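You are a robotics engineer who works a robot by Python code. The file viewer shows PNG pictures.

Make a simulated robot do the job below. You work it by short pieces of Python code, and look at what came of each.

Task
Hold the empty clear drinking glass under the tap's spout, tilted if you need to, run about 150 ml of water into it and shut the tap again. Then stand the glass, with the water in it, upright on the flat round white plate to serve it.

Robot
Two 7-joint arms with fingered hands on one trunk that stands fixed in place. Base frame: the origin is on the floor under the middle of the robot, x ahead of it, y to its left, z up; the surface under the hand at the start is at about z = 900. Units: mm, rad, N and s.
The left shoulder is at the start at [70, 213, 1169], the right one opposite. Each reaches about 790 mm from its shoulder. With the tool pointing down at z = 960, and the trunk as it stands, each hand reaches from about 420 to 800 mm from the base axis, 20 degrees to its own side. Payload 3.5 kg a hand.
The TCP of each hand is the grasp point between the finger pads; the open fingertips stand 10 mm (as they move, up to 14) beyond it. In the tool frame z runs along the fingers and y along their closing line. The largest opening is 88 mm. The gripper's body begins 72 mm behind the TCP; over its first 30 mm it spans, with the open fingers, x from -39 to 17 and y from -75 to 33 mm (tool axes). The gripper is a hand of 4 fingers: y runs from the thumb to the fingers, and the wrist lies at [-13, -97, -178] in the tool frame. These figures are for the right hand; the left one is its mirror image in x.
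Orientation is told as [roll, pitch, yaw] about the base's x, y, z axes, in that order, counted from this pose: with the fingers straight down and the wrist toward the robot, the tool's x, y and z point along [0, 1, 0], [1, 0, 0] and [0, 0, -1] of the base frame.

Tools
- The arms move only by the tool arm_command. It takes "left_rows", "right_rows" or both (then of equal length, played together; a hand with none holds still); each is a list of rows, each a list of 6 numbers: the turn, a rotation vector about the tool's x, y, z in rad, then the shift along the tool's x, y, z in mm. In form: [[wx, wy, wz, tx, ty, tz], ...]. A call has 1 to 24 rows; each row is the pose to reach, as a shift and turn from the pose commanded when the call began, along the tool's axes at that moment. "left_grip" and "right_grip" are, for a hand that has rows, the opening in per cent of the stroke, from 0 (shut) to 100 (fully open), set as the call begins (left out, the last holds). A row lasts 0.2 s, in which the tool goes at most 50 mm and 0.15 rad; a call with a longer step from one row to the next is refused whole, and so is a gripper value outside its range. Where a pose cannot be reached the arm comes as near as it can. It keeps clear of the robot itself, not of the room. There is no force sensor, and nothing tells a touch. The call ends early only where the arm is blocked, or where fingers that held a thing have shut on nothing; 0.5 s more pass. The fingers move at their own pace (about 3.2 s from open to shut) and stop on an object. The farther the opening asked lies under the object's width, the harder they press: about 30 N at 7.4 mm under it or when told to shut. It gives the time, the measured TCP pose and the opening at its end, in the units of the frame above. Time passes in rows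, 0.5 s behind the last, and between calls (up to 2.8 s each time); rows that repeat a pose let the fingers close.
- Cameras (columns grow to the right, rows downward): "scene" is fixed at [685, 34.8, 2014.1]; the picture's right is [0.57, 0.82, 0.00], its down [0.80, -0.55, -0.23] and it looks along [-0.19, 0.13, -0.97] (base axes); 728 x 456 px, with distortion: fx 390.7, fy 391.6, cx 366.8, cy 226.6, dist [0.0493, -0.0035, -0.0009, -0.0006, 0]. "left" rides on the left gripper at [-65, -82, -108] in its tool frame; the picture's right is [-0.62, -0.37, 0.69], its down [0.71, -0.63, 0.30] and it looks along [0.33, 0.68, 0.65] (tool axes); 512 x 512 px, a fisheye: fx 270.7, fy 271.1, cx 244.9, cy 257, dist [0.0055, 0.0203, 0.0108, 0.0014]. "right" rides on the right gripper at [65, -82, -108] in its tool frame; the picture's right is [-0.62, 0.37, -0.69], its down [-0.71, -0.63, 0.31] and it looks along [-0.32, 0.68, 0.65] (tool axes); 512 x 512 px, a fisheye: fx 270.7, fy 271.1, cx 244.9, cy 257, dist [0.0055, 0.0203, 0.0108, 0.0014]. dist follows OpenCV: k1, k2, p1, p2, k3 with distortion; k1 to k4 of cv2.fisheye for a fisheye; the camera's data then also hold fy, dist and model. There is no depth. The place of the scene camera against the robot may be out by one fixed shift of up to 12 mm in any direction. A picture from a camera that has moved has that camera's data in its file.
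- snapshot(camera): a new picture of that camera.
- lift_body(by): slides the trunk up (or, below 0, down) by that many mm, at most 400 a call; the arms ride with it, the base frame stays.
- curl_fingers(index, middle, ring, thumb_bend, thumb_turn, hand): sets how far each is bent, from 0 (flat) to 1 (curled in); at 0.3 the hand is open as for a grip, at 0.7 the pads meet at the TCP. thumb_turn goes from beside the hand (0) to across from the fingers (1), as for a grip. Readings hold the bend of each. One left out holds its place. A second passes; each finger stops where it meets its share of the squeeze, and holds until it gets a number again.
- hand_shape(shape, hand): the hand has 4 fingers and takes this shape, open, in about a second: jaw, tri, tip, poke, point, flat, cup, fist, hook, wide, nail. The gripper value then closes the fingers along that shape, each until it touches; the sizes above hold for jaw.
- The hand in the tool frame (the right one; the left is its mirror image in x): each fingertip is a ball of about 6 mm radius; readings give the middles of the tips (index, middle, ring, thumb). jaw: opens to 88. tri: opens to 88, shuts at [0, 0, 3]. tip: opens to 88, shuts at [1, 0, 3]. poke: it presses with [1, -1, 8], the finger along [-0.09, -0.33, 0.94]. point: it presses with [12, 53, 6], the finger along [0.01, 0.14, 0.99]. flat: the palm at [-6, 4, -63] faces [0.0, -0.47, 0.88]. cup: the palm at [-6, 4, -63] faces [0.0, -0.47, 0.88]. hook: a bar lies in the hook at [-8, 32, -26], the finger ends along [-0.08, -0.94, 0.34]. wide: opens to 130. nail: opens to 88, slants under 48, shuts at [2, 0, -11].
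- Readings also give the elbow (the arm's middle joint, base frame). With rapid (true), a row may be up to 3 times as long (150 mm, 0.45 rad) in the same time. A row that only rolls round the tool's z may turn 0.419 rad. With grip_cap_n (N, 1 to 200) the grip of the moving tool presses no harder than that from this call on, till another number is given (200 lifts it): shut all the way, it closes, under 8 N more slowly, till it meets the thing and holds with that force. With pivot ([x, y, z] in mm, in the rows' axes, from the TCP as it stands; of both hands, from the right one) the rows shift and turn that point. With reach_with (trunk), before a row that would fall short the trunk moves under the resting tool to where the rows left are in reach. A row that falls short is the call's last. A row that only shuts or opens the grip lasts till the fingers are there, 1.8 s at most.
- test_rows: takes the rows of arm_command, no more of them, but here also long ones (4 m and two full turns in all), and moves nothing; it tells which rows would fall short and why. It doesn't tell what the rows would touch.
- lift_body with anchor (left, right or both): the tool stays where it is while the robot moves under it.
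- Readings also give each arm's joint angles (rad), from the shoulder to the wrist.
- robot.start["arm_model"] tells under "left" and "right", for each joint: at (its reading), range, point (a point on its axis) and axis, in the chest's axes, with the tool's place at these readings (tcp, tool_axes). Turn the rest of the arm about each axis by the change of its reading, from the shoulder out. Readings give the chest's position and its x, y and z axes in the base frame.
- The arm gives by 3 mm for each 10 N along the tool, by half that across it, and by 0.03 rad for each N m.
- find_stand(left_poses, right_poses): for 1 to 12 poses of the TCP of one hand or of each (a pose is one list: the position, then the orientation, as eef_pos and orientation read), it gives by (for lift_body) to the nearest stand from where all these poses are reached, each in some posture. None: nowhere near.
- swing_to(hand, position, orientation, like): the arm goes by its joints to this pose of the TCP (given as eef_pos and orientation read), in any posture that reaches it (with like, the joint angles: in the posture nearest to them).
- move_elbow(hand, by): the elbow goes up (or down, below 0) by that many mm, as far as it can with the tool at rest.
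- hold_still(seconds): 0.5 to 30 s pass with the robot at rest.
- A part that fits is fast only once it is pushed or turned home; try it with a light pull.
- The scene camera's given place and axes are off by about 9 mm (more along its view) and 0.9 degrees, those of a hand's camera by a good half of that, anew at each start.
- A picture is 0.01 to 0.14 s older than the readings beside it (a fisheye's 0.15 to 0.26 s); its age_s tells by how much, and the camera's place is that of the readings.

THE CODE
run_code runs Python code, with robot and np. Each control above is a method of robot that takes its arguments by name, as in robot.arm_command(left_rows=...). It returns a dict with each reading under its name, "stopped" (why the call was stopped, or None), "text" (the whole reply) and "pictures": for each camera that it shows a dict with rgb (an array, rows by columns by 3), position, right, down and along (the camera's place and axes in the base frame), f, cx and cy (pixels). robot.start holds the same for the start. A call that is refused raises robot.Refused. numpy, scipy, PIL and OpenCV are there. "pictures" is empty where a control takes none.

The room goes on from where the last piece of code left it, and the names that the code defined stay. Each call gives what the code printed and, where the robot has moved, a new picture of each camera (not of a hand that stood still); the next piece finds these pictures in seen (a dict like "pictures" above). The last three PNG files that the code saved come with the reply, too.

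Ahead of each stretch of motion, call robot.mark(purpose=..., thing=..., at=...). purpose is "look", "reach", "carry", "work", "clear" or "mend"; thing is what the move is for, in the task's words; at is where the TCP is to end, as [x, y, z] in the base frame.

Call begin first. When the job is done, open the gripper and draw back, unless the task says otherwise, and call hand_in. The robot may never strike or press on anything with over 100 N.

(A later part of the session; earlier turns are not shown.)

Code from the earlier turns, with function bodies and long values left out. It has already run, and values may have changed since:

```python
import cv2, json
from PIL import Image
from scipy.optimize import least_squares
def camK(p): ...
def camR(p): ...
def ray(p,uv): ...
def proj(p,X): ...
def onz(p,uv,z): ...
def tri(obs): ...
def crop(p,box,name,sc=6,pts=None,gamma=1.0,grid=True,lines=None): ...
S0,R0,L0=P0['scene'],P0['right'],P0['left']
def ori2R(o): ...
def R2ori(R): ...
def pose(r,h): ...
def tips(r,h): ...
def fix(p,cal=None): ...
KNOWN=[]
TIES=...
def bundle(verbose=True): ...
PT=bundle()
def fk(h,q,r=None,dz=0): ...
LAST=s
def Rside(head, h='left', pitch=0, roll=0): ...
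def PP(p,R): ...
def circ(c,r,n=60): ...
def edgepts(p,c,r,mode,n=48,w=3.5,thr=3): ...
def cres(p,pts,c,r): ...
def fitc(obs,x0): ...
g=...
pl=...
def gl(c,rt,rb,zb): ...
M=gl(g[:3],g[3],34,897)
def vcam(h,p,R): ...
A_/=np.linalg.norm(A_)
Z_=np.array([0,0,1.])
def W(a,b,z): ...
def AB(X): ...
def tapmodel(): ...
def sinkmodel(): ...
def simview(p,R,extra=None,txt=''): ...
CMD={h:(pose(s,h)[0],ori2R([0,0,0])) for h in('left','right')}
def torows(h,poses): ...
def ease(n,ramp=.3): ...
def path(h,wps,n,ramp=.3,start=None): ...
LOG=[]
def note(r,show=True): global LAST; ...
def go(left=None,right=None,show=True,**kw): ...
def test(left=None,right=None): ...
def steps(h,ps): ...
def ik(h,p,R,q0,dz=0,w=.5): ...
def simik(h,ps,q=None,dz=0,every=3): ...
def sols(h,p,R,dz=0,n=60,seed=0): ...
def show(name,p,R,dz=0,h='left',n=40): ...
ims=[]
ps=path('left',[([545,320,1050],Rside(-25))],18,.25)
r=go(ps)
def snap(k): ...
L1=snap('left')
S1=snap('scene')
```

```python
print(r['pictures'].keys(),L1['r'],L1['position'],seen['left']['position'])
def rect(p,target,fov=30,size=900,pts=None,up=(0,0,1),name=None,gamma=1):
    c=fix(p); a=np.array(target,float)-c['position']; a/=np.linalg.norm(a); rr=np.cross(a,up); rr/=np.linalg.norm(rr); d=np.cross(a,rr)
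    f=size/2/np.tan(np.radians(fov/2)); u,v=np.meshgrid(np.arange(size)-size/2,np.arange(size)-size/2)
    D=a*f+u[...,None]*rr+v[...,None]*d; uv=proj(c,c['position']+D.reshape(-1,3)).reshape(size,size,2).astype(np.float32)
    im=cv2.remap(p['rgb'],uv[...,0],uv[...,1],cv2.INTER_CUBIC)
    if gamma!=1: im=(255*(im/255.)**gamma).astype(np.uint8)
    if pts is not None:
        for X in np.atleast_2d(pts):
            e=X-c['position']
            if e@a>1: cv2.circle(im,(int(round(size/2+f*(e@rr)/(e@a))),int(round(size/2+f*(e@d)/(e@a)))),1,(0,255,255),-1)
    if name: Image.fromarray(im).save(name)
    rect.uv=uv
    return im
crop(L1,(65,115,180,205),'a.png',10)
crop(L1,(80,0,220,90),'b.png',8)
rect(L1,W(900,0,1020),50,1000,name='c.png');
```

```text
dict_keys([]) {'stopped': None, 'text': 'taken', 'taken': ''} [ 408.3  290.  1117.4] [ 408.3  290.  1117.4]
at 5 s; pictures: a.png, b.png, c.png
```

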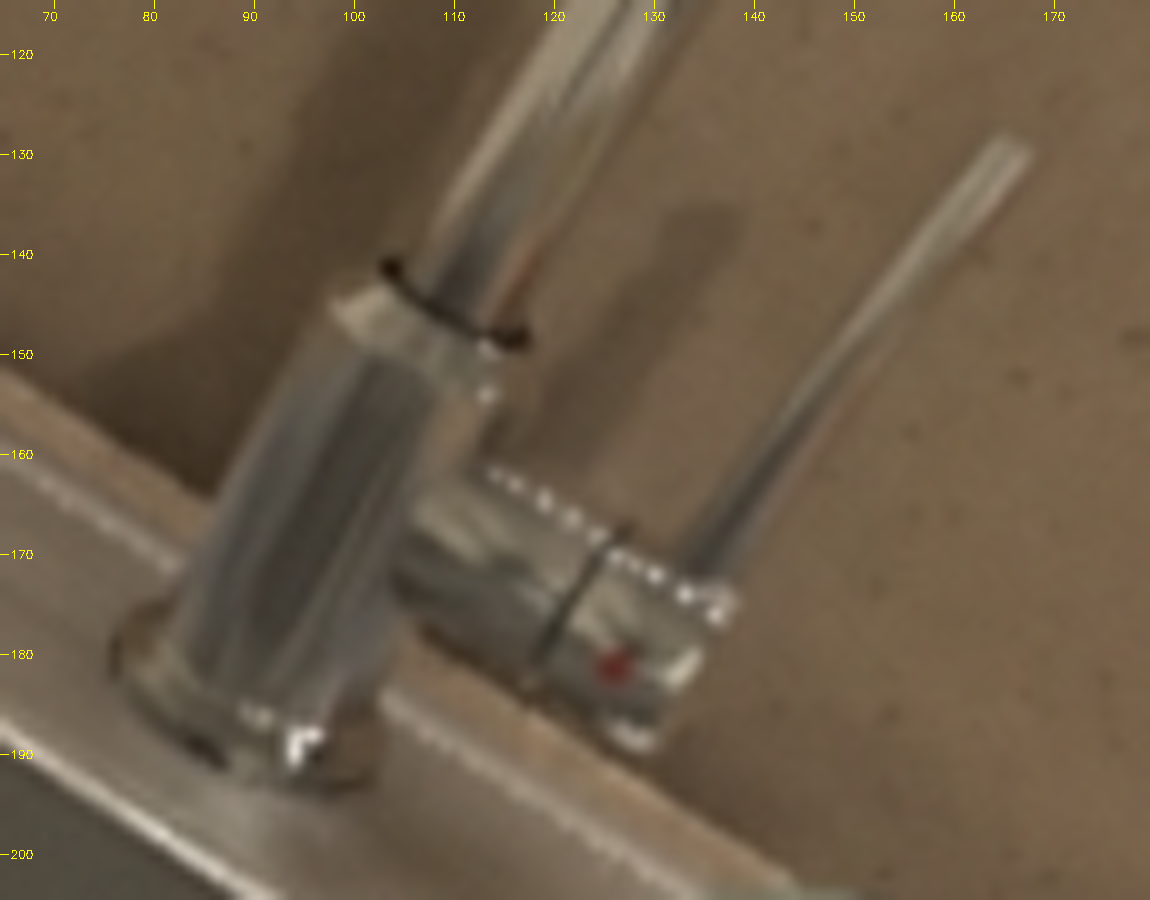

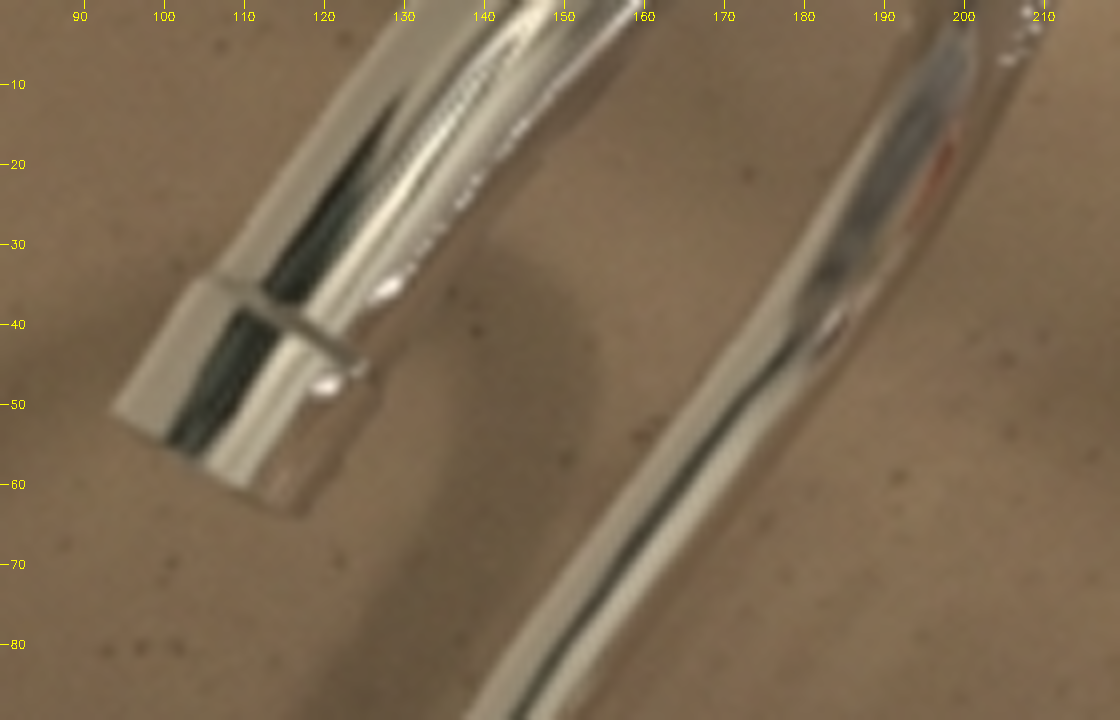

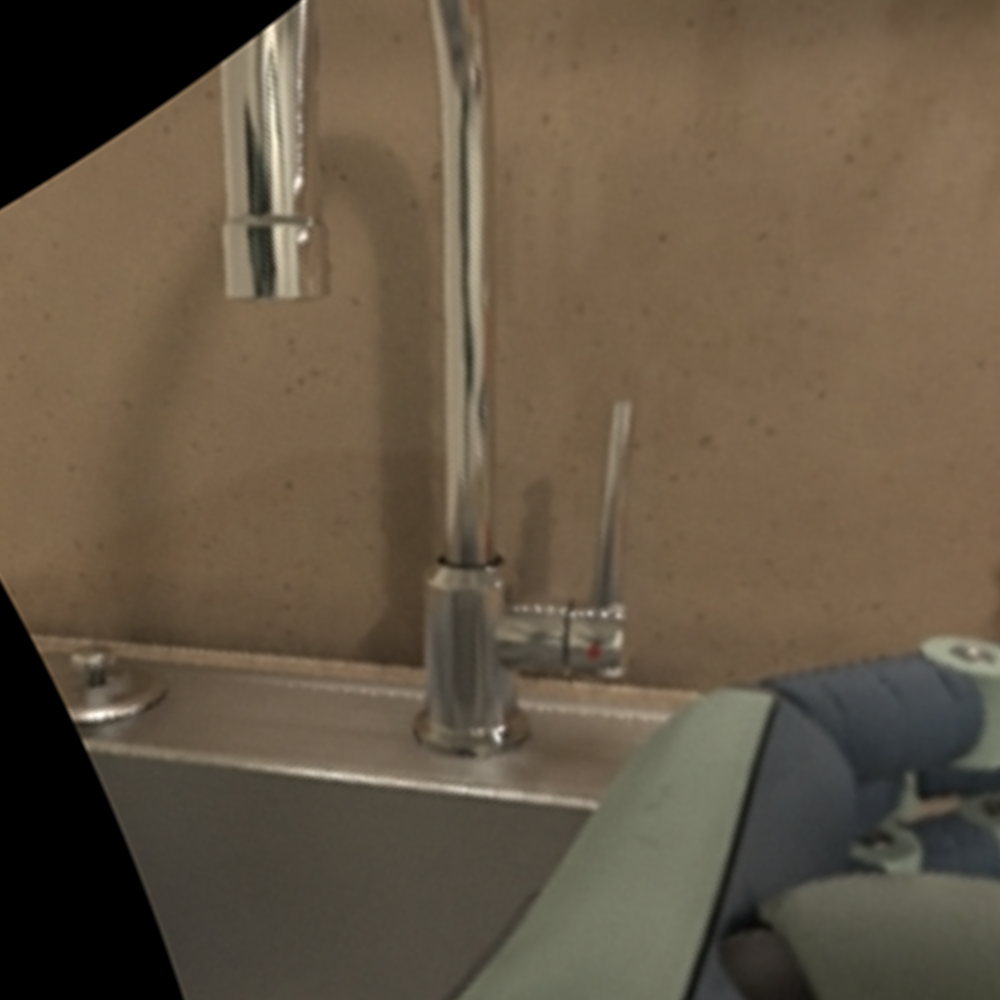

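```python
r1=LAST
def mosaic(items,name,sc=10,half=20,cols=3,gamma=.85):
    ims=[]
    for it in items:
        p,(u,v)=it[:2]; H,Wd=p['rgb'].shape[:2]
        x0=int(np.clip(u-half,0,Wd-2*half)); y0=int(np.clip(v-half,0,H-2*half))
        ims.append(crop(p,(x0,y0,x0+2*half,y0+2*half),None,sc,gamma=gamma,pts=it[2] if len(it)>2 else None))
    while len(ims)%cols: ims.append(ims[0]*0)
    Image.fromarray(np.vstack([np.hstack(ims[i:i+cols]) for i in range(0,len(ims),cols)])).save(name)
mosaic([(L0,(212,410)),(L0,(183,177)),(L0,(226,90)),(L1,(12,128)),(L1,(298,190)),(L1,(378,284)),(R0,(250,60)),(S1,(437,190),proj(fix(S1),tips(r1,'left'))),(S1,(401,197),proj(fix(S1),tips(r1,'left')))],'a.png')
crop(L1,(265,325,400,480),'b.png',7,pts=proj(fix(L1),np.r_[M,[PT[k] for k in('s1','s2','s3','s4')]]))
print(AB(tri([(fix(L0),(221,305.5)),(fix(L1),(126,181.3))])[0]),tri([(fix(L0),(221,305.5)),(fix(L1),(126,181.3))]))
print(AB(tri([(fix(S1),(487,126)),(fix(L1),(105.3,57.7))])[0]),tri([(fix(S1),(487,126)),(fix(L1),(105.3,57.7))]))
crop(S1,(465,95,515,145),'c.png',14,gamma=.7);
```

```text
[910.008 -38.698 956.063] (array([665.584, 621.78 , 956.063]), [1.3, 1.3])
[ 745.498   26.138 1106.621] (array([ 504.016,  549.926, 1106.621]), [3.5, 3.5])
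at 5 s; pictures: a.png, b.png, c.png
```

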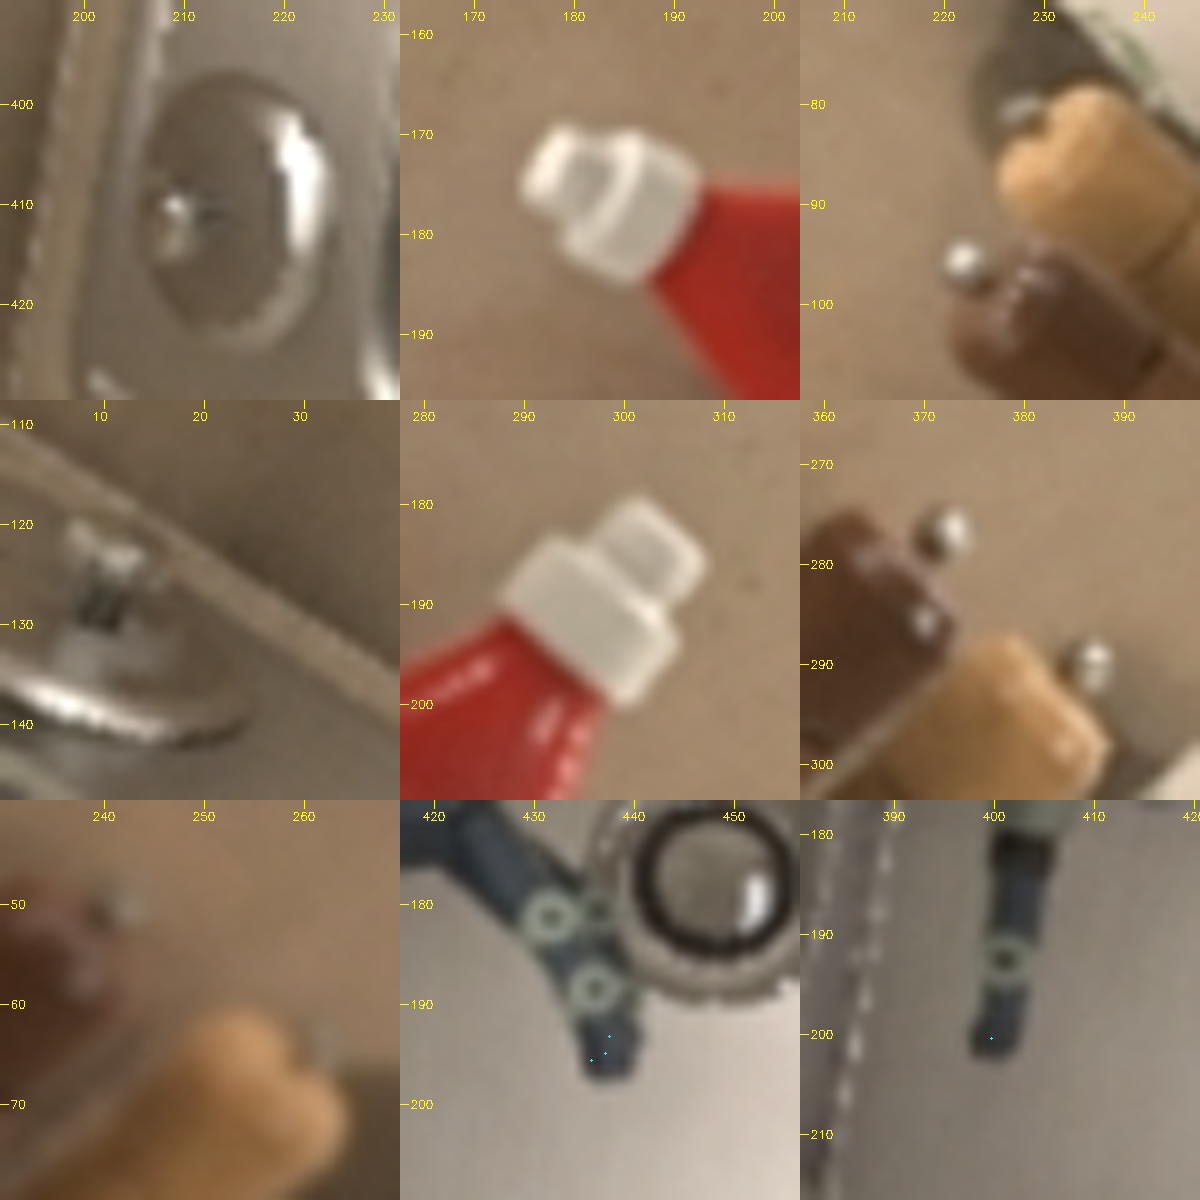

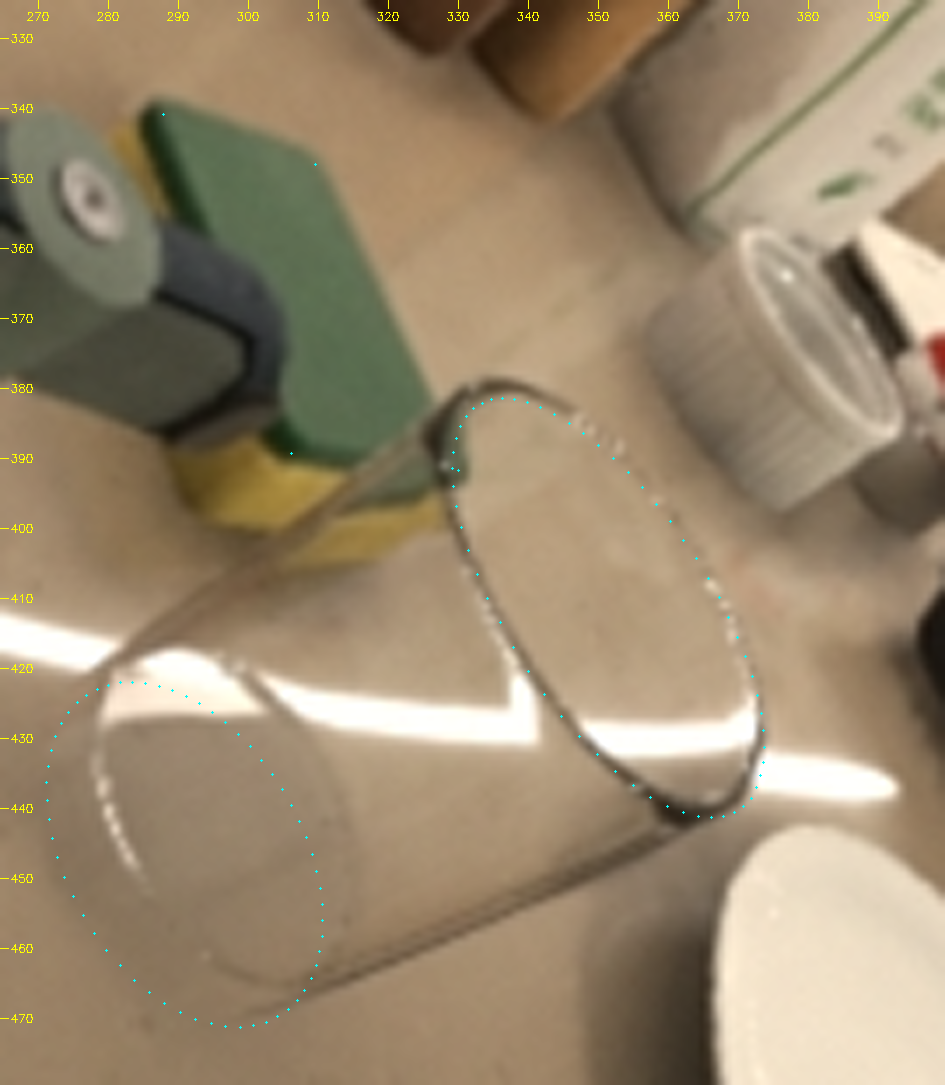

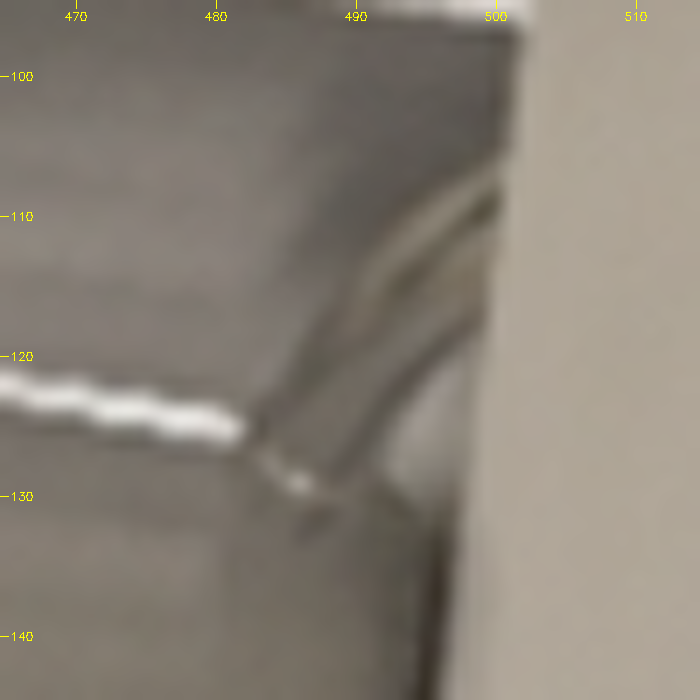

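```python
TIES['reddot']=[(L0,(221.3,305.5)),(L1,(126,181.3))]
TIES['knob']=[(L0,(208.7,411.5)),(L1,(11.5,122.5))]
TIES['cap']=[(L0,(177.5,173.2)),(L1,(304.5,182.7))]
TIES['mill1']=[(R0,(241.5,50.5)),(L0,(222.5,96.3)),(L1,(372,277))]
TIES['mill2']=[(R0,(261,65)),(L0,(228.2,81.5)),(L1,(386.3,290.5))]
TIES['s1'].append((L1,(287.5,340)));TIES['s2'].append((L1,(309.5,347)));TIES['s4'].append((L1,(306,389)))
TIES['outlet']=[(S1,(485.5,129)),(L1,(105.3,57.7))]
t1=tips(r1,'left'); KNOWN+=[(S1,(399.9,200.3),t1[3],.6),(S1,(437.5,195.2),t1[1],.8)]
# true centre of the rim in each view
rimobs=[]
for p in (S0,R0,L0,L1):
    e=edgepts(p,g[:3],g[3],'dark',n=72,thr=5)
    o=least_squares(lambda x:cres(fix(p),e,[x[0],x[1],g[2]],x[2]),g[[0,1,3]],loss='soft_l1',f_scale=.4); print(p['name'],o.x,len(e))
    rimobs.append((p,proj(fix(p),[o.x[0],o.x[1],g[2]])))
TIES['rim']=rimobs
PT=bundle()
for it in range(2):
    GO=[(p,edgepts(p,g[:3],g[3],'dark',thr=5)) for p in (S0,R0,L0,L1)]; g,e=fitc(GO,g)
    PO=[(p,edgepts(p,pl[:3],pl[3],'edge',w=2.5)) for p in (S0,R0,L0)]; pl,e2=fitc(PO,pl)
print('glass',g,e,'plate',pl,e2)
def onplane(p,uv,n,d):
    c=fix(p); r_=ray(c,uv); return c['position']+r_*(d-c['position']@n)/(r_@n)
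e1,e2=onz(fix(S0),(364.5,229.5),898),onz(fix(S0),(393,69),898); print(np.degrees(np.arctan2(*(e2-e1)[[1,0]])))
e1,e2=onz(fix(L0),(240,226),898),onz(fix(L0),(200,430),898); print(np.degrees(np.arctan2(*(e2-e1)[[1,0]])))
e1,e2=onz(fix(L0),(252,135),898),onz(fix(L0),(189,461),898); print(np.degrees(np.arctan2(*(e2-e1)[[1,0]])),AB(e1),AB(e2))
for k in('reddot','outlet','knob','cap','drain'): print(k,AB(PT[k]))
aa=AB(PT['reddot'])[0]+18
for n,uv in dict(base=(90,185),ring=(110,145),levbase=(135.5,172),levtip=(166,129),capend=(133.5,182),gap=(122.5,175),riser=(160,66)).items(): print(n,AB(onplane(L1,uv,A_,aa)))
```

```text
scene [678.496 182.695  38.065] 72
right [679.425 183.36   38.326] 55
left [679.677 184.834  38.656] 67
left [679.656 185.741  38.958] 53
{'scene': array([ 0.021, -0.008,  0.   ,  8.612,  2.988, -8.923]), 'right': array([-0.005,  0.004, -0.005,  1.625,  0.126, -7.616]), 'left': array([ 0.005, -0.003, -0.004,  0.402,  3.669, -0.703])} 15.170322398802242
rim [679.301 184.459 989.661] [0.7, 0.3, 0.3, 0.3]
corner [507.571 172.937 892.33 ] [0.3, 0.8, 1.0]
s1 [800.222 291.704 930.061] [0.2, 0.4, 0.4, 0.0]
s2 [847.53  257.602 930.128] [0.4, 0.4, 0.6, 0.2]
s3 [795.769 186.199 928.624] [0.5, 0.2, 0.2]
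s4 [747.53  221.175 926.947] [0.3, 0.6, 0.6, 0.4]
drain [495.98  534.792 726.16 ] [0.3, 0.2]
bar [500.448 -32.447 708.386] [0.6, 0.3, 0.3]
mill1 [1072.335  264.861 1073.311] [0.2, 0.3, 0.4]
red [1114.496   -5.679  956.734] [0.1, 0.2]
reddot [666.252 623.846 954.2  ] [0.6, 0.4]
knob [500.662 805.31  926.424] [0.2, 0.1]
cap [ 862.285  468.286 1123.39 ] [0.0, 0.0]
mill2 [1117.179  214.221 1073.568] [0.1, 0.4, 0.2]
outlet [ 504.568  544.065 1105.657] [0.2, 0.1]
glass [679.077 184.412 989.764  38.608] 0.39469514124422206 plate [759.607 -30.032 917.983  99.995] 0.2886669805770814
135.356185418649
134.1174752685371
134.953053476898 [ 992.639 -584.974  898.   ] [1001.695  388.167  898.   ]
reddot [911.95  -37.725 954.2  ]
outlet [ 741.706   21.635 1105.657]
knob [925.256 207.574 926.424]
cap [ 938.458 -286.573 1123.39 ]
drain [729.072  21.258 726.16 ]
base [929.95   18.801 905.676]
ring [929.95   20.479 984.854]
levbase [929.95  -40.806 969.7  ]
levtip [ 929.95   -44.526 1056.282]
capend [929.95  -46.696 953.101]
gap [929.95  -24.138 953.024]
riser [ 929.95    22.01  1132.205]
at 5 s; pictures: none, as the robot has not moved
```

```python
p1,Rt1=pose(r1,'left')
def totool(X,r): p,R=pose(r,'left'); return (np.array(X)-p)@R
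for n,a,b in (('DIP',(436.2,188.3),(224,231)),('PIP',(431.7,181.3),(203.5,224)),('thumbIP',(401.2,192.5),(277.3,353.3))):
    X,e=tri([(fix(S1),a),(fix(L1),b)]); print(n,totool(X,r1),e)
# top view of the hand in the tool frame
yy,zz=np.meshgrid(np.arange(110,-160,-.3),np.arange(60,-240,-.3))
X=p1+np.stack([0*yy-5,yy,zz],-1).reshape(-1,3)@Rt1.T
uv=proj(fix(S1),X).reshape(*yy.shape,2).astype(np.float32)
im=cv2.remap(S1['rgb'],uv[...,0],uv[...,1],cv2.INTER_CUBIC); im=(255*(im/255.)**.6).astype(np.uint8)
f=lambda y,z:(int((110-y)/.3),int((60-z)/.3))
cv2.circle(im,f(0,-5),int(38/.3),(0,255,255),1)
for y in range(-140,101,20): cv2.putText(im,str(y),(f(y,0)[0]-10,12),0,.4,(255,255,0))
for z in range(-220,60,20): cv2.putText(im,str(z),(0,f(0,z)[1]+4),0,.4,(255,255,0))
Image.fromarray(im).save('a.png')
def sideview(p,c,axis=Z_,name=None,res=.125,lo=-105,hi=25,gamma=1,contrast=None):
    cam=fix(p); d=np.array(c)-cam['position']; rr=np.cross(d,axis); rr/=np.linalg.norm(rr)
    uu,vv=np.meshgrid(np.arange(-55,55,res),np.arange(hi,lo,-res))
    uv=proj(cam,(np.array(c)+uu[...,None]*rr+vv[...,None]*axis).reshape(-1,3)).reshape(*uu.shape,2).astype(np.float32)
    im=cv2.remap(p['rgb'],uv[...,0],uv[...,1],cv2.INTER_CUBIC)
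    if contrast: im=np.clip((im-np.median(im,(0,1)))*contrast+128,0,255).astype(np.uint8)
    for u in range(-50,51,10): cv2.putText(im,str(u),(int((u+55)/res)-8,20),0,.4,(255,255,0)); cv2.line(im,(int((u+55)/res),0),(int((u+55)/res),8),(255,255,0))
    for v in range(-100,hi,10): cv2.putText(im,str(v),(8,int((hi-v)/res)+4),0,.4,(255,255,0)); cv2.line(im,(0,int((hi-v)/res)),(7,int((hi-v)/res)),(255,255,0))
    if name: Image.fromarray(im).save(name)
    return im
sideview(L1,g[:3],name='b.png',lo=-120,contrast=3);
```

```text
DIP [-11.681  46.365 -10.455] [0.1, 0.1]
PIP [-13.034  38.66  -30.493] [0.2, 0.2]
thumbIP [ -8.075 -42.57  -16.231] [0.9, 0.9]
at 5 s; pictures: a.png, b.png
```

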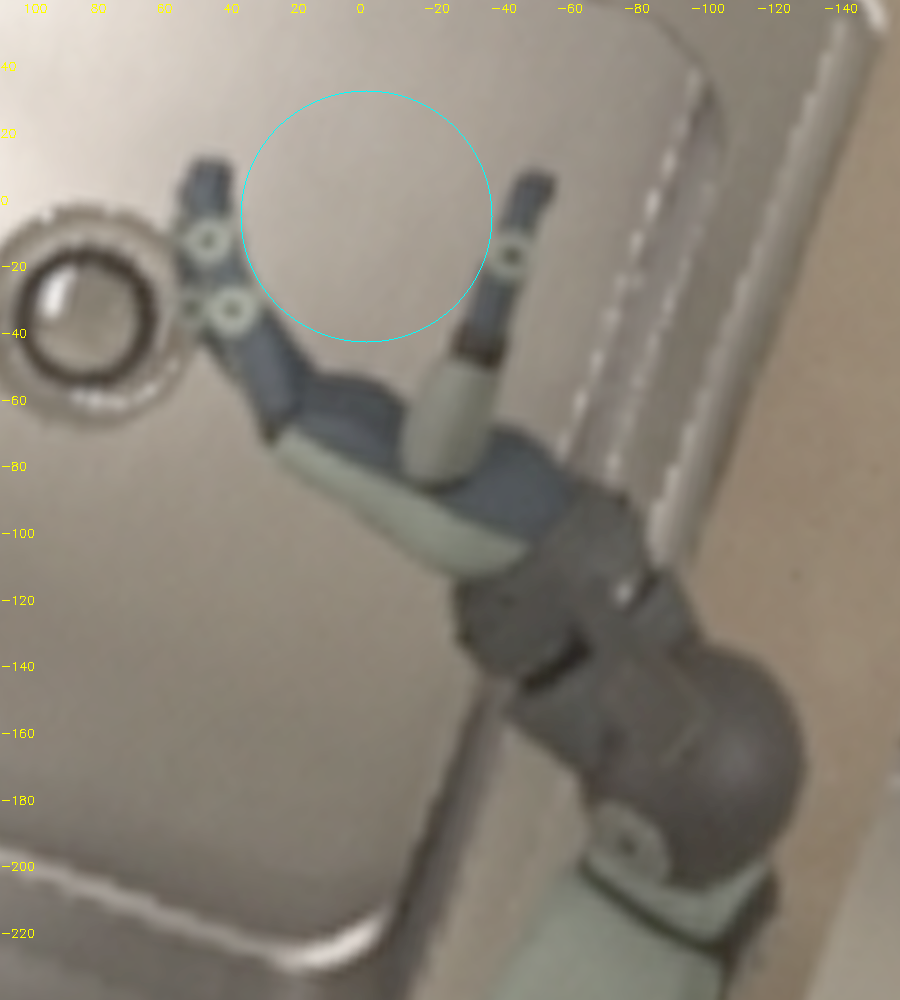

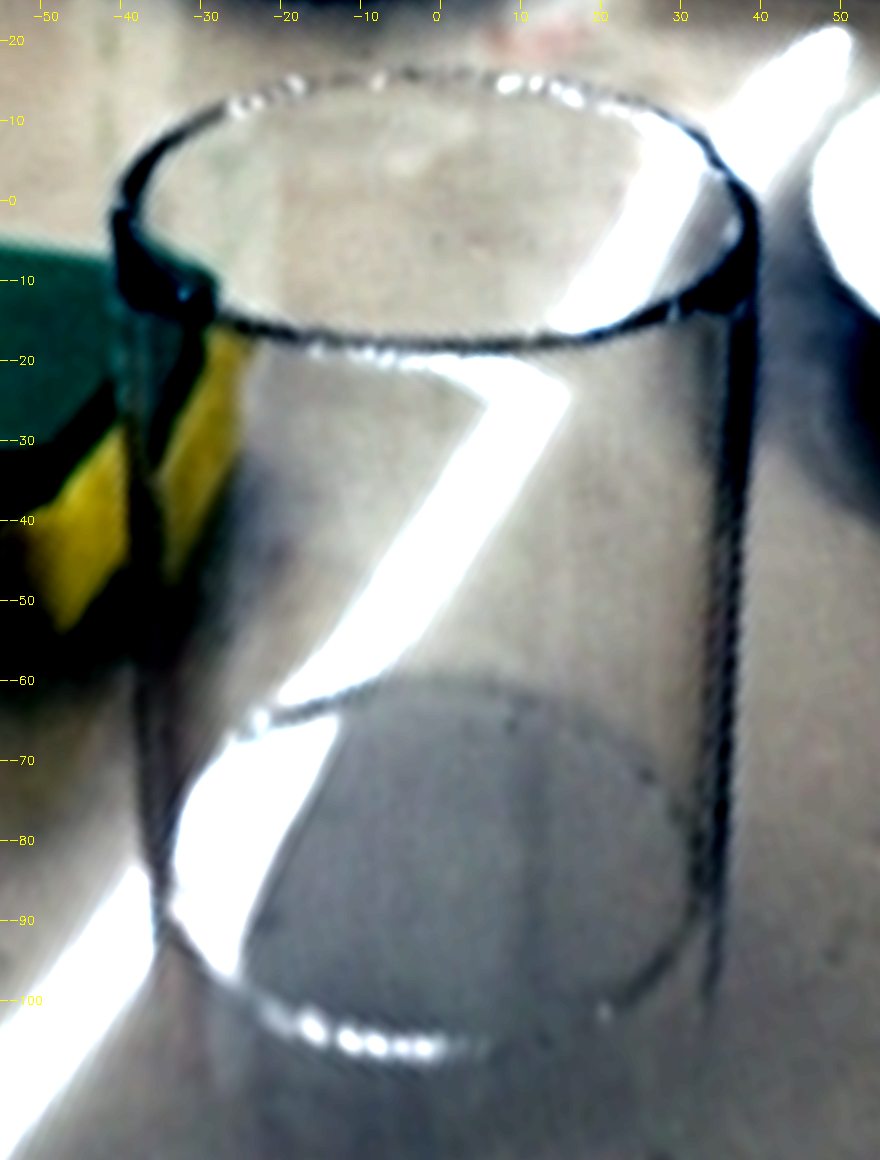

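```python
GC=np.array([0,1.,-9])   # glass axis in the tool frame
def RG(hd): return Rside(hd,pitch=10,roll=10)
def gpose(xy,z,hd): R=RG(hd); return np.r_[xy[0],xy[1],z]-R@GC,R
OUT=PT['outlet']; TIP=np.array([-5,88,-16.])
def lpose(a,b,z,hd): R=RG(hd); return W(a,b,z)-R@TIP,R
for dz in(-70,-110):
    print('dz',dz); q=np.array(LAST['left_joint angles']); cur=(CMD['left'][0]+[0,0,dz],CMD['left'][1])
    for n,t in (('glass',gpose(g,958,-45)),('lift',gpose([660,230],1020,-35)),('spout',gpose(OUT,1030,10)),('pre',lpose(880,-25,1045,6)),('lever',lpose(940,-25,1045,6)),('spout',gpose(OUT,1030,10)),('close',lpose(940,-70,1045,6)),('mid',gpose([680,250],1030,-30)),('plate',gpose(pl,963,-50))):
        print(n,end=' '); q=simik('left',path('left',[t],8,start=cur),q,dz,every=99); cur=t
for hd in(-45,-50,-55): print(hd,robot.find_stand(left_poses=[PP(*gpose(pl,963,hd))])['text'])
for hd in(0,6,12): 
    p,R=lpose(940,-25,1045,hd); print(hd,robot.find_stand(left_poses=[PP(p,R)])['text'],AB(p),AB(p+R@[13,-97,-178]),AB(p+R@[-65,-82,-108]))
```

```text
dz -70
glass 7 [685. 177. 956.] [ 1.76  0.68  0.66  1.6  -0.62  0.74 -0.04] 0.0 elbow [ 311.  387. 1123.] ab [494.  49.] wrist [491. 239. 958.]
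lift 7 [ 667.  224. 1018.] [ 1.95  0.84  0.72  1.82 -0.4   0.91 -0.02] 0.0 elbow [ 274.  423. 1156.] ab [494. 101.] wrist [ 466.  251. 1020.]
spout 7 [ 513.  545. 1028.] [ 2.25  1.61  0.52  2.02 -0.69  1.18 -0.65] 0.0 elbow [  89.  511. 1081.] ab [426. 295.] wrist [ 352.  422. 1030.]
pre 7 [ 656.  526. 1022.] [ 1.89  1.13  0.89  1.52 -0.01  1.08  0.16] 0.0 elbow [ 216.  472. 1128.] ab [488. 177.] wrist [ 487.  414. 1024.]
lever 7 [ 698.  569. 1022.] [1.79 1.   0.94 1.17 0.03 0.86 0.24] 0.0 elbow [ 249.  450. 1121.] ab [496. 138.] wrist [ 529.  457. 1024.]
spout 7 [ 513.  545. 1028.] [ 2.03  1.6   0.73  2.02 -0.69  1.18 -0.63] 0.0 elbow [  89.  511. 1084.] ab [427. 294.] wrist [ 352.  422. 1030.]
close 7 [ 730.  537. 1022.] [1.66 0.89 1.13 1.05 0.05 0.87 0.17] 0.0 elbow [ 277.  428. 1105.] ab [499. 103.] wrist [ 561.  426. 1024.]
mid 7 [ 687.  245. 1028.] [ 1.81  0.89  0.97  1.75 -0.26  0.93 -0.06] 0.0 elbow [ 272.  430. 1131.] ab [497. 107.] wrist [ 485.  254. 1030.]
plate 7 [765. -37. 961.] [ 1.5   0.09  1.08  0.91 -0.22  0.62  0.08] 0.0 elbow [ 365.  217. 1064.] ab [ 410. -108.] wrist [577.  41. 963.]
dz -110
glass 7 [685. 177. 956.] [ 1.87  0.72  0.69  1.67 -0.49  0.73  0.01] 0.0 elbow [ 300.  396. 1107.] ab [493.  64.] wrist [491. 239. 958.]
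lift 7 [ 667.  224. 1018.] [ 2.05  0.88  0.78  1.86 -0.19  0.89  0.09] 0.0 elbow [ 261.  429. 1135.] ab [489. 115.] wrist [ 466.  251. 1020.]
spout 7 [ 513.  545. 1028.] [ 2.3   1.69  0.73  2.07 -0.3   1.21 -0.51] 0.0 elbow [  73.  510. 1032.] ab [415. 306.] wrist [ 352.  422. 1030.]
pre 7 [ 656.  526. 1022.] [2.   1.14 0.92 1.54 0.16 1.06 0.21] 0.0 elbow [ 209.  474. 1103.] ab [484. 183.] wrist [ 487.  414. 1024.]
lever 7 [ 698.  569. 1022.] [1.9  1.01 0.93 1.19 0.13 0.84 0.25] 0.0 elbow [ 244.  452. 1100.] ab [493. 143.] wrist [ 529.  457. 1024.]
spout 7 [ 513.  545. 1028.] [ 2.14  1.68  0.88  2.07 -0.28  1.21 -0.46] 0.0 elbow [  73.  511. 1038.] ab [416. 306.] wrist [ 352.  422. 1030.]
close 7 [ 730.  537. 1022.] [1.78 0.9  1.1  1.08 0.16 0.86 0.2 ] 0.0 elbow [ 273.  430. 1087.] ab [498. 107.] wrist [ 561.  426. 1024.]
mid 7 [ 687.  245. 1028.] [ 1.91  0.91  1.02  1.77 -0.06  0.92  0.05] 0.0 elbow [ 264.  433. 1111.] ab [494. 115.] wrist [ 485.  254. 1030.]
plate 7 [765. -37. 961.] [ 1.6   0.12  1.09  1.   -0.13  0.64  0.13] 0.0 elbow [ 367.  226. 1055.] ab [ 418. -103.] wrist [577.  41. 963.]
-45 by: -100.0
-50 by: -100.0
-55 by: -200.0
0 by: -100.0 [ 887.408  -93.883 1022.324] [ 694.394  -30.601 1024.037] [ 753.268  -88.732 1090.095]
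6 by: -100.0 [ 894.897  -99.003 1022.324] [ 696.325  -56.243 1024.037] [ 760.953 -107.902 1090.095]
12 by: -100.0 [ 902.879 -103.312 1022.324] [ 700.926  -81.543 1024.037] [ 770.6   -126.163 1090.095]
at 5 s; pictures: scene
```

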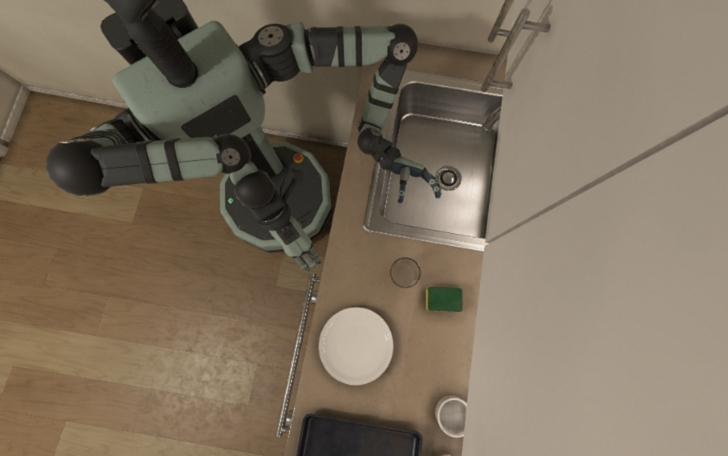

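```python
GP=gpose(g,958,-45)
robot.mark(purpose='reach',thing='the empty clear drinking glass',at=[float(v) for v in GP[0].round()])
r=robot.lift_body(by=-75)
for h in CMD: CMD[h]=(CMD[h][0]+[0,0,-75],CMD[h][1])
note(r)
r=note(robot.curl_fingers(hand='left',index=0.0,middle=0.12,ring=0.12,thumb_bend=0.12,thumb_turn=1.0)); r2=r
print(r['text'])
```

```text
t 6.3 stopped the arm was blocked; the commanded pose is now the measured one chest [3.4, 2.0, 1117.8]
left [543.  318.5 997.5] err [-2.  -1.5 22.5] [-0.265  0.11   0.088] gap 87.4 [0.3, 0.3, 0.3, 0.3, 0.97] q [1.74, 1.089, 0.478, 2.162, -1.477, 0.927, -0.696] elbow [223.5, 467.7, 1119.3]
right [ 500.     9.8 1095.7] err [ 0.2 -0.1 16.6] [-0.057  0.172  0.   ] gap 87.7 [0.3, 0.3, 0.3, 0.3, 0.97] q [2.531, 0.063, 1.127, 1.653, 1.126, -0.279, 0.012] elbow [249.5, -204.7, 1356.0]
t 7.6 stopped None chest [3.6, 2.0, 1118.0]
left [540.9 317.  997.3] err [-4.1 -3.  22.3] [-0.241  0.162  0.202] gap 114.7 [0.12, 0.12, 0.12, 0.16, 0.96] q [1.733, 1.086, 0.48, 2.161, -1.484, 0.929, -0.702] elbow [225.5, 468.0, 1115.4]
right [ 497.4    9.7 1096. ] err [-2.4 -0.2 16.9] [-0.057  0.057  0.115] gap 87.7 [0.3, 0.3, 0.3, 0.3, 0.97] q [2.532, 0.063, 1.129, 1.655, 1.126, -0.279, 0.012] elbow [252.5, -206.5, 1353.7]
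clock: 7.6
left_eef_pos: [540.9, 317.0, 997.3]
left_orientation: [-1.57, 0.005, 1.138]
left_finger_gap: 114.7
left_shape: fingers
left_bend: [0.12, 0.12, 0.12, 0.16, 0.96]
left_fingertips: [[-8.3, 68.0, -7.6], [8.8, 74.5, -5.6], [26.2, 69.5, -9.3], [-0.4, -60.9, -3.6]]
left_joint angles: [1.733, 1.086, 0.48, 2.161, -1.484, 0.929, -0.702]
left_elbow: [225.5, 468.0, 1115.4]
right_eef_pos: [497.4, 9.7, 1096.0]
right_orientation: [-0.001, 0.001, 0.002]
right_finger_gap: 87.7
right_shape: jaw
right_bend: [0.3, 0.3, 0.3, 0.3, 0.97]
right_fingertips: [[4.6, 48.8, 2.1], [-9.1, 50.1, 2.8], [-22.5, 50.0, 0.1], [0.1, -50.3, 0.8]]
right_joint angles: [2.532, 0.063, 1.129, 1.655, 1.126, -0.279, 0.012]
right_elbow: [252.5, -206.5, 1353.7]
trunk travel left (down, up): [-683.0, 157.0]
chest position: [3.6, 2.0, 1118.0]
chest axes: [[1.0, 0.0, -0.0028], [0.0, 1.0, -0.0015], [0.0028, 0.0015, 1.0]]
at 8 s; pictures: scene, right, left
```

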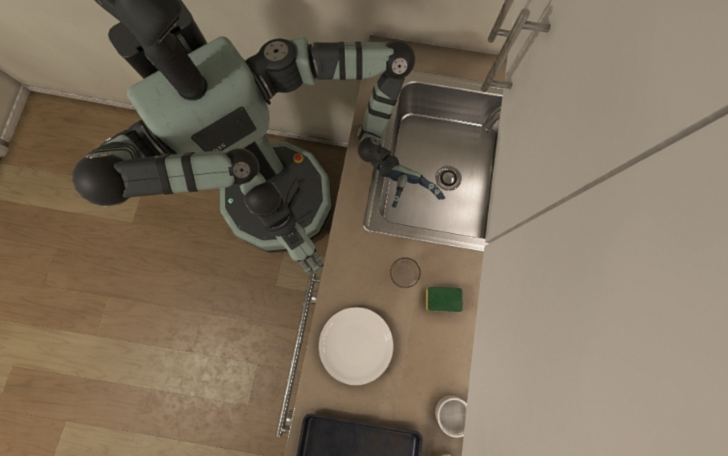

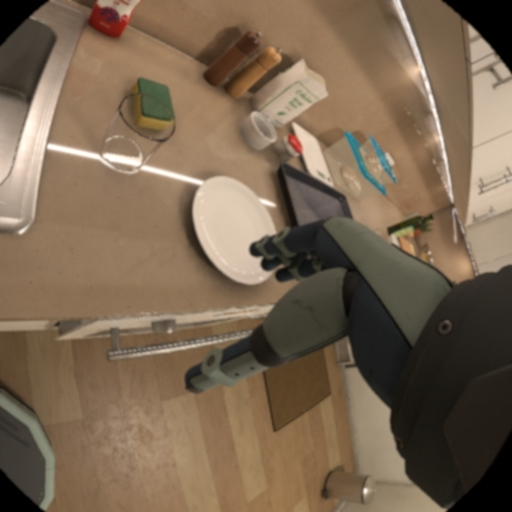

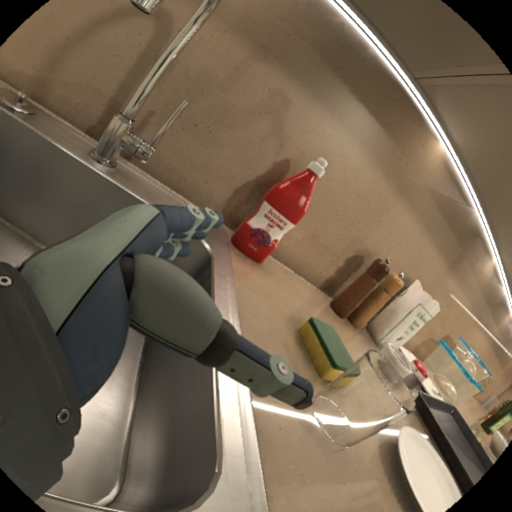

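```python
print(LOG[-2]['text'])
L2=snap('left'); S2=snap('scene'); R2=snap('right')
for h in CMD:
    J=fk(h,LAST[h+'_joint angles'])[2]; print(h,J.round(),AB(J).round())
    CMD[h]=pose(LOG[-2],h)
Rg=GP[1]
pre=(GP[0]-Rg[:,2]*75+Rg[:,1]*(-4),Rg)
psl=path('left',[pre],12,.3)
psr=path('right',[([420,-220,1110],ori2R([0,0,0]))],12,.3)
print(pre[0],steps('left',psl),steps('right',psr)); print(test(psl,psr)); simik('left',psl); simik('right',psr)
print(test([pre,GP,gpose([660,230],1020,-35),gpose([560,400],1030,-5),gpose(OUT,1030,15),lpose(880,-25,1045,15),lpose(940,-25,1045,15),gpose(OUT,1030,15),lpose(940,-75,1045,15),gpose([680,250],1030,-30),gpose(pl,1000,-48),gpose(pl,960,-48)]))
crop(L2,(80,90,200,180),'a.png',10);
```

```text
clock: 6.3
left_eef_pos: [543.0, 318.5, 997.5]
left_orientation: [-1.571, 0.005, 1.136]
left_finger_gap: 87.4
left_shape: jaw
left_bend: [0.3, 0.3, 0.3, 0.3, 0.97]
left_fingertips: [[-5.2, 48.7, 1.4], [8.9, 50.2, 2.2], [22.9, 49.6, -0.2], [0.2, -50.0, 2.1]]
left_joint angles: [1.74, 1.089, 0.478, 2.162, -1.477, 0.927, -0.696]
left_elbow: [223.5, 467.7, 1119.3]
right_eef_pos: [500.0, 9.8, 1095.7]
right_orientation: [-0.001, 0.003, 0.0]
right_finger_gap: 87.7
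right_shape: jaw
right_bend: [0.3, 0.3, 0.3, 0.3, 0.97]
right_fingertips: [[4.6, 48.8, 2.1], [-9.1, 50.1, 2.8], [-22.5, 50.0, 0.1], [0.1, -50.3, 0.8]]
right_joint angles: [2.531, 0.063, 1.127, 1.653, 1.126, -0.279, 0.012]
right_elbow: [249.5, -204.7, 1356.0]
trunk travel left (down, up): [-683.0, 157.0]
chest position: [3.4, 2.0, 1117.8]
chest axes: [[1.0, -0.0002, -0.0034], [0.0002, 1.0, -0.0015], [0.0034, 0.0015, 1.0]]
stopped: the arm was blocked; the commanded pose is now the measured one
left [[  71.  146. 1118.]
 [  71.  214. 1118.]
 [ 111.  292. 1125.]
 [ 222.  469. 1117.]
 [ 286.  338.  947.]
 [ 338.  304.  985.]
 [ 391.  315.  985.]] [[ 154.   52. 1118.]
 [ 202.  100. 1118.]
 [ 286.  125. 1125.]
 [ 490.  170. 1117.]
 [ 441.   33.  947.]
 [ 453.  -28.  985.]
 [ 499.  -58.  985.]]
right [[  71. -144. 1118.]
 [  71. -212. 1118.]
 [ 121. -218. 1191.]
 [ 250. -204. 1354.]
 [ 342.   -4. 1318.]
 [ 400.   -3. 1274.]
 [ 433.   -3. 1230.]] [[ -53. -152. 1118.]
 [-102. -199. 1118.]
 [ -70. -239. 1191.]
 [  30. -322. 1354.]
 [ 237. -246. 1318.]
 [ 278. -287. 1274.]
 [ 301. -311. 1230.]]
[629.529 226.997 968.606] (np.float64(15.381991742364653), 0.05269609758132202) (np.float64(29.017482903569693), 0.0003764616120932082)
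every row is in reach
left fingertips at the last pose, as now bent (base frame): [[672.0, 276.0, 989.0], [679.0, 283.0, 973.0], [672.0, 287.0, 957.0], [583.0, 187.0, 959.0]]
right fingertips at the last pose, as now bent (base frame): [[467.0, -216.0, 1109.0], [468.0, -230.0, 1108.0], [468.0, -244.0, 1111.0], [368.0, -221.0, 1110.0]]
2 [556. 305. 993.] [ 1.78  1.07  0.47  2.11 -1.32  0.91 -0.58] 0.0 elbow [ 225.  467. 1124.] ab [491. 166.] wrist [353. 303. 982.]
5 [586. 273. 983.] [ 1.82  1.    0.47  1.99 -1.09  0.83 -0.4 ] 0.0 elbow [ 243.  454. 1135.] ab [494. 145.] wrist [385. 298. 976.]
8 [617. 241. 973.] [ 1.83  0.9   0.49  1.86 -0.91  0.74 -0.27] 0.0 elbow [ 264.  437. 1143.] ab [497. 118.] wrist [420. 292. 972.]
11 [630. 227. 969.] [ 1.83  0.86  0.5   1.8  -0.85  0.69 -0.22] 0.0 elbow [ 274.  428. 1146.] ab [497. 105.] wrist [436. 289. 971.]
2 [ 488.  -24. 1098.] [ 2.56  0.17  1.12  1.77  1.13 -0.26  0.01] 0.0 elbow [ 244. -238. 1358.] ab [   1. -340.] wrist [ 392.  -37. 1276.]
5 [ 460. -105. 1103.] [ 2.65  0.45  1.09  2.02  1.15 -0.24 -0.05] 0.0 elbow [ 212. -317. 1357.] ab [ -77. -374.] wrist [ 363. -118. 1281.]
8 [ 432. -186. 1108.] [ 2.77  0.73  1.03  2.18  1.22 -0.25 -0.19] 0.0 elbow [ 170. -390. 1334.] ab [-159. -395.] wrist [ 335. -198. 1286.]
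11 [ 420. -220. 1110.] [ 2.83  0.85  1.    2.21  1.26 -0.26 -0.28] 0.0 elbow [ 150. -417. 1317.] ab [-192. -400.] wrist [ 323. -233. 1288.]
every row is in reach
left fingertips at the last pose, as now bent (base frame): [[810.0, 9.0, 979.0], [818.0, 16.0, 963.0], [811.0, 20.0, 947.0], [717.0, -75.0, 949.0]]
at 8 s; pictures: scene, a.png
```

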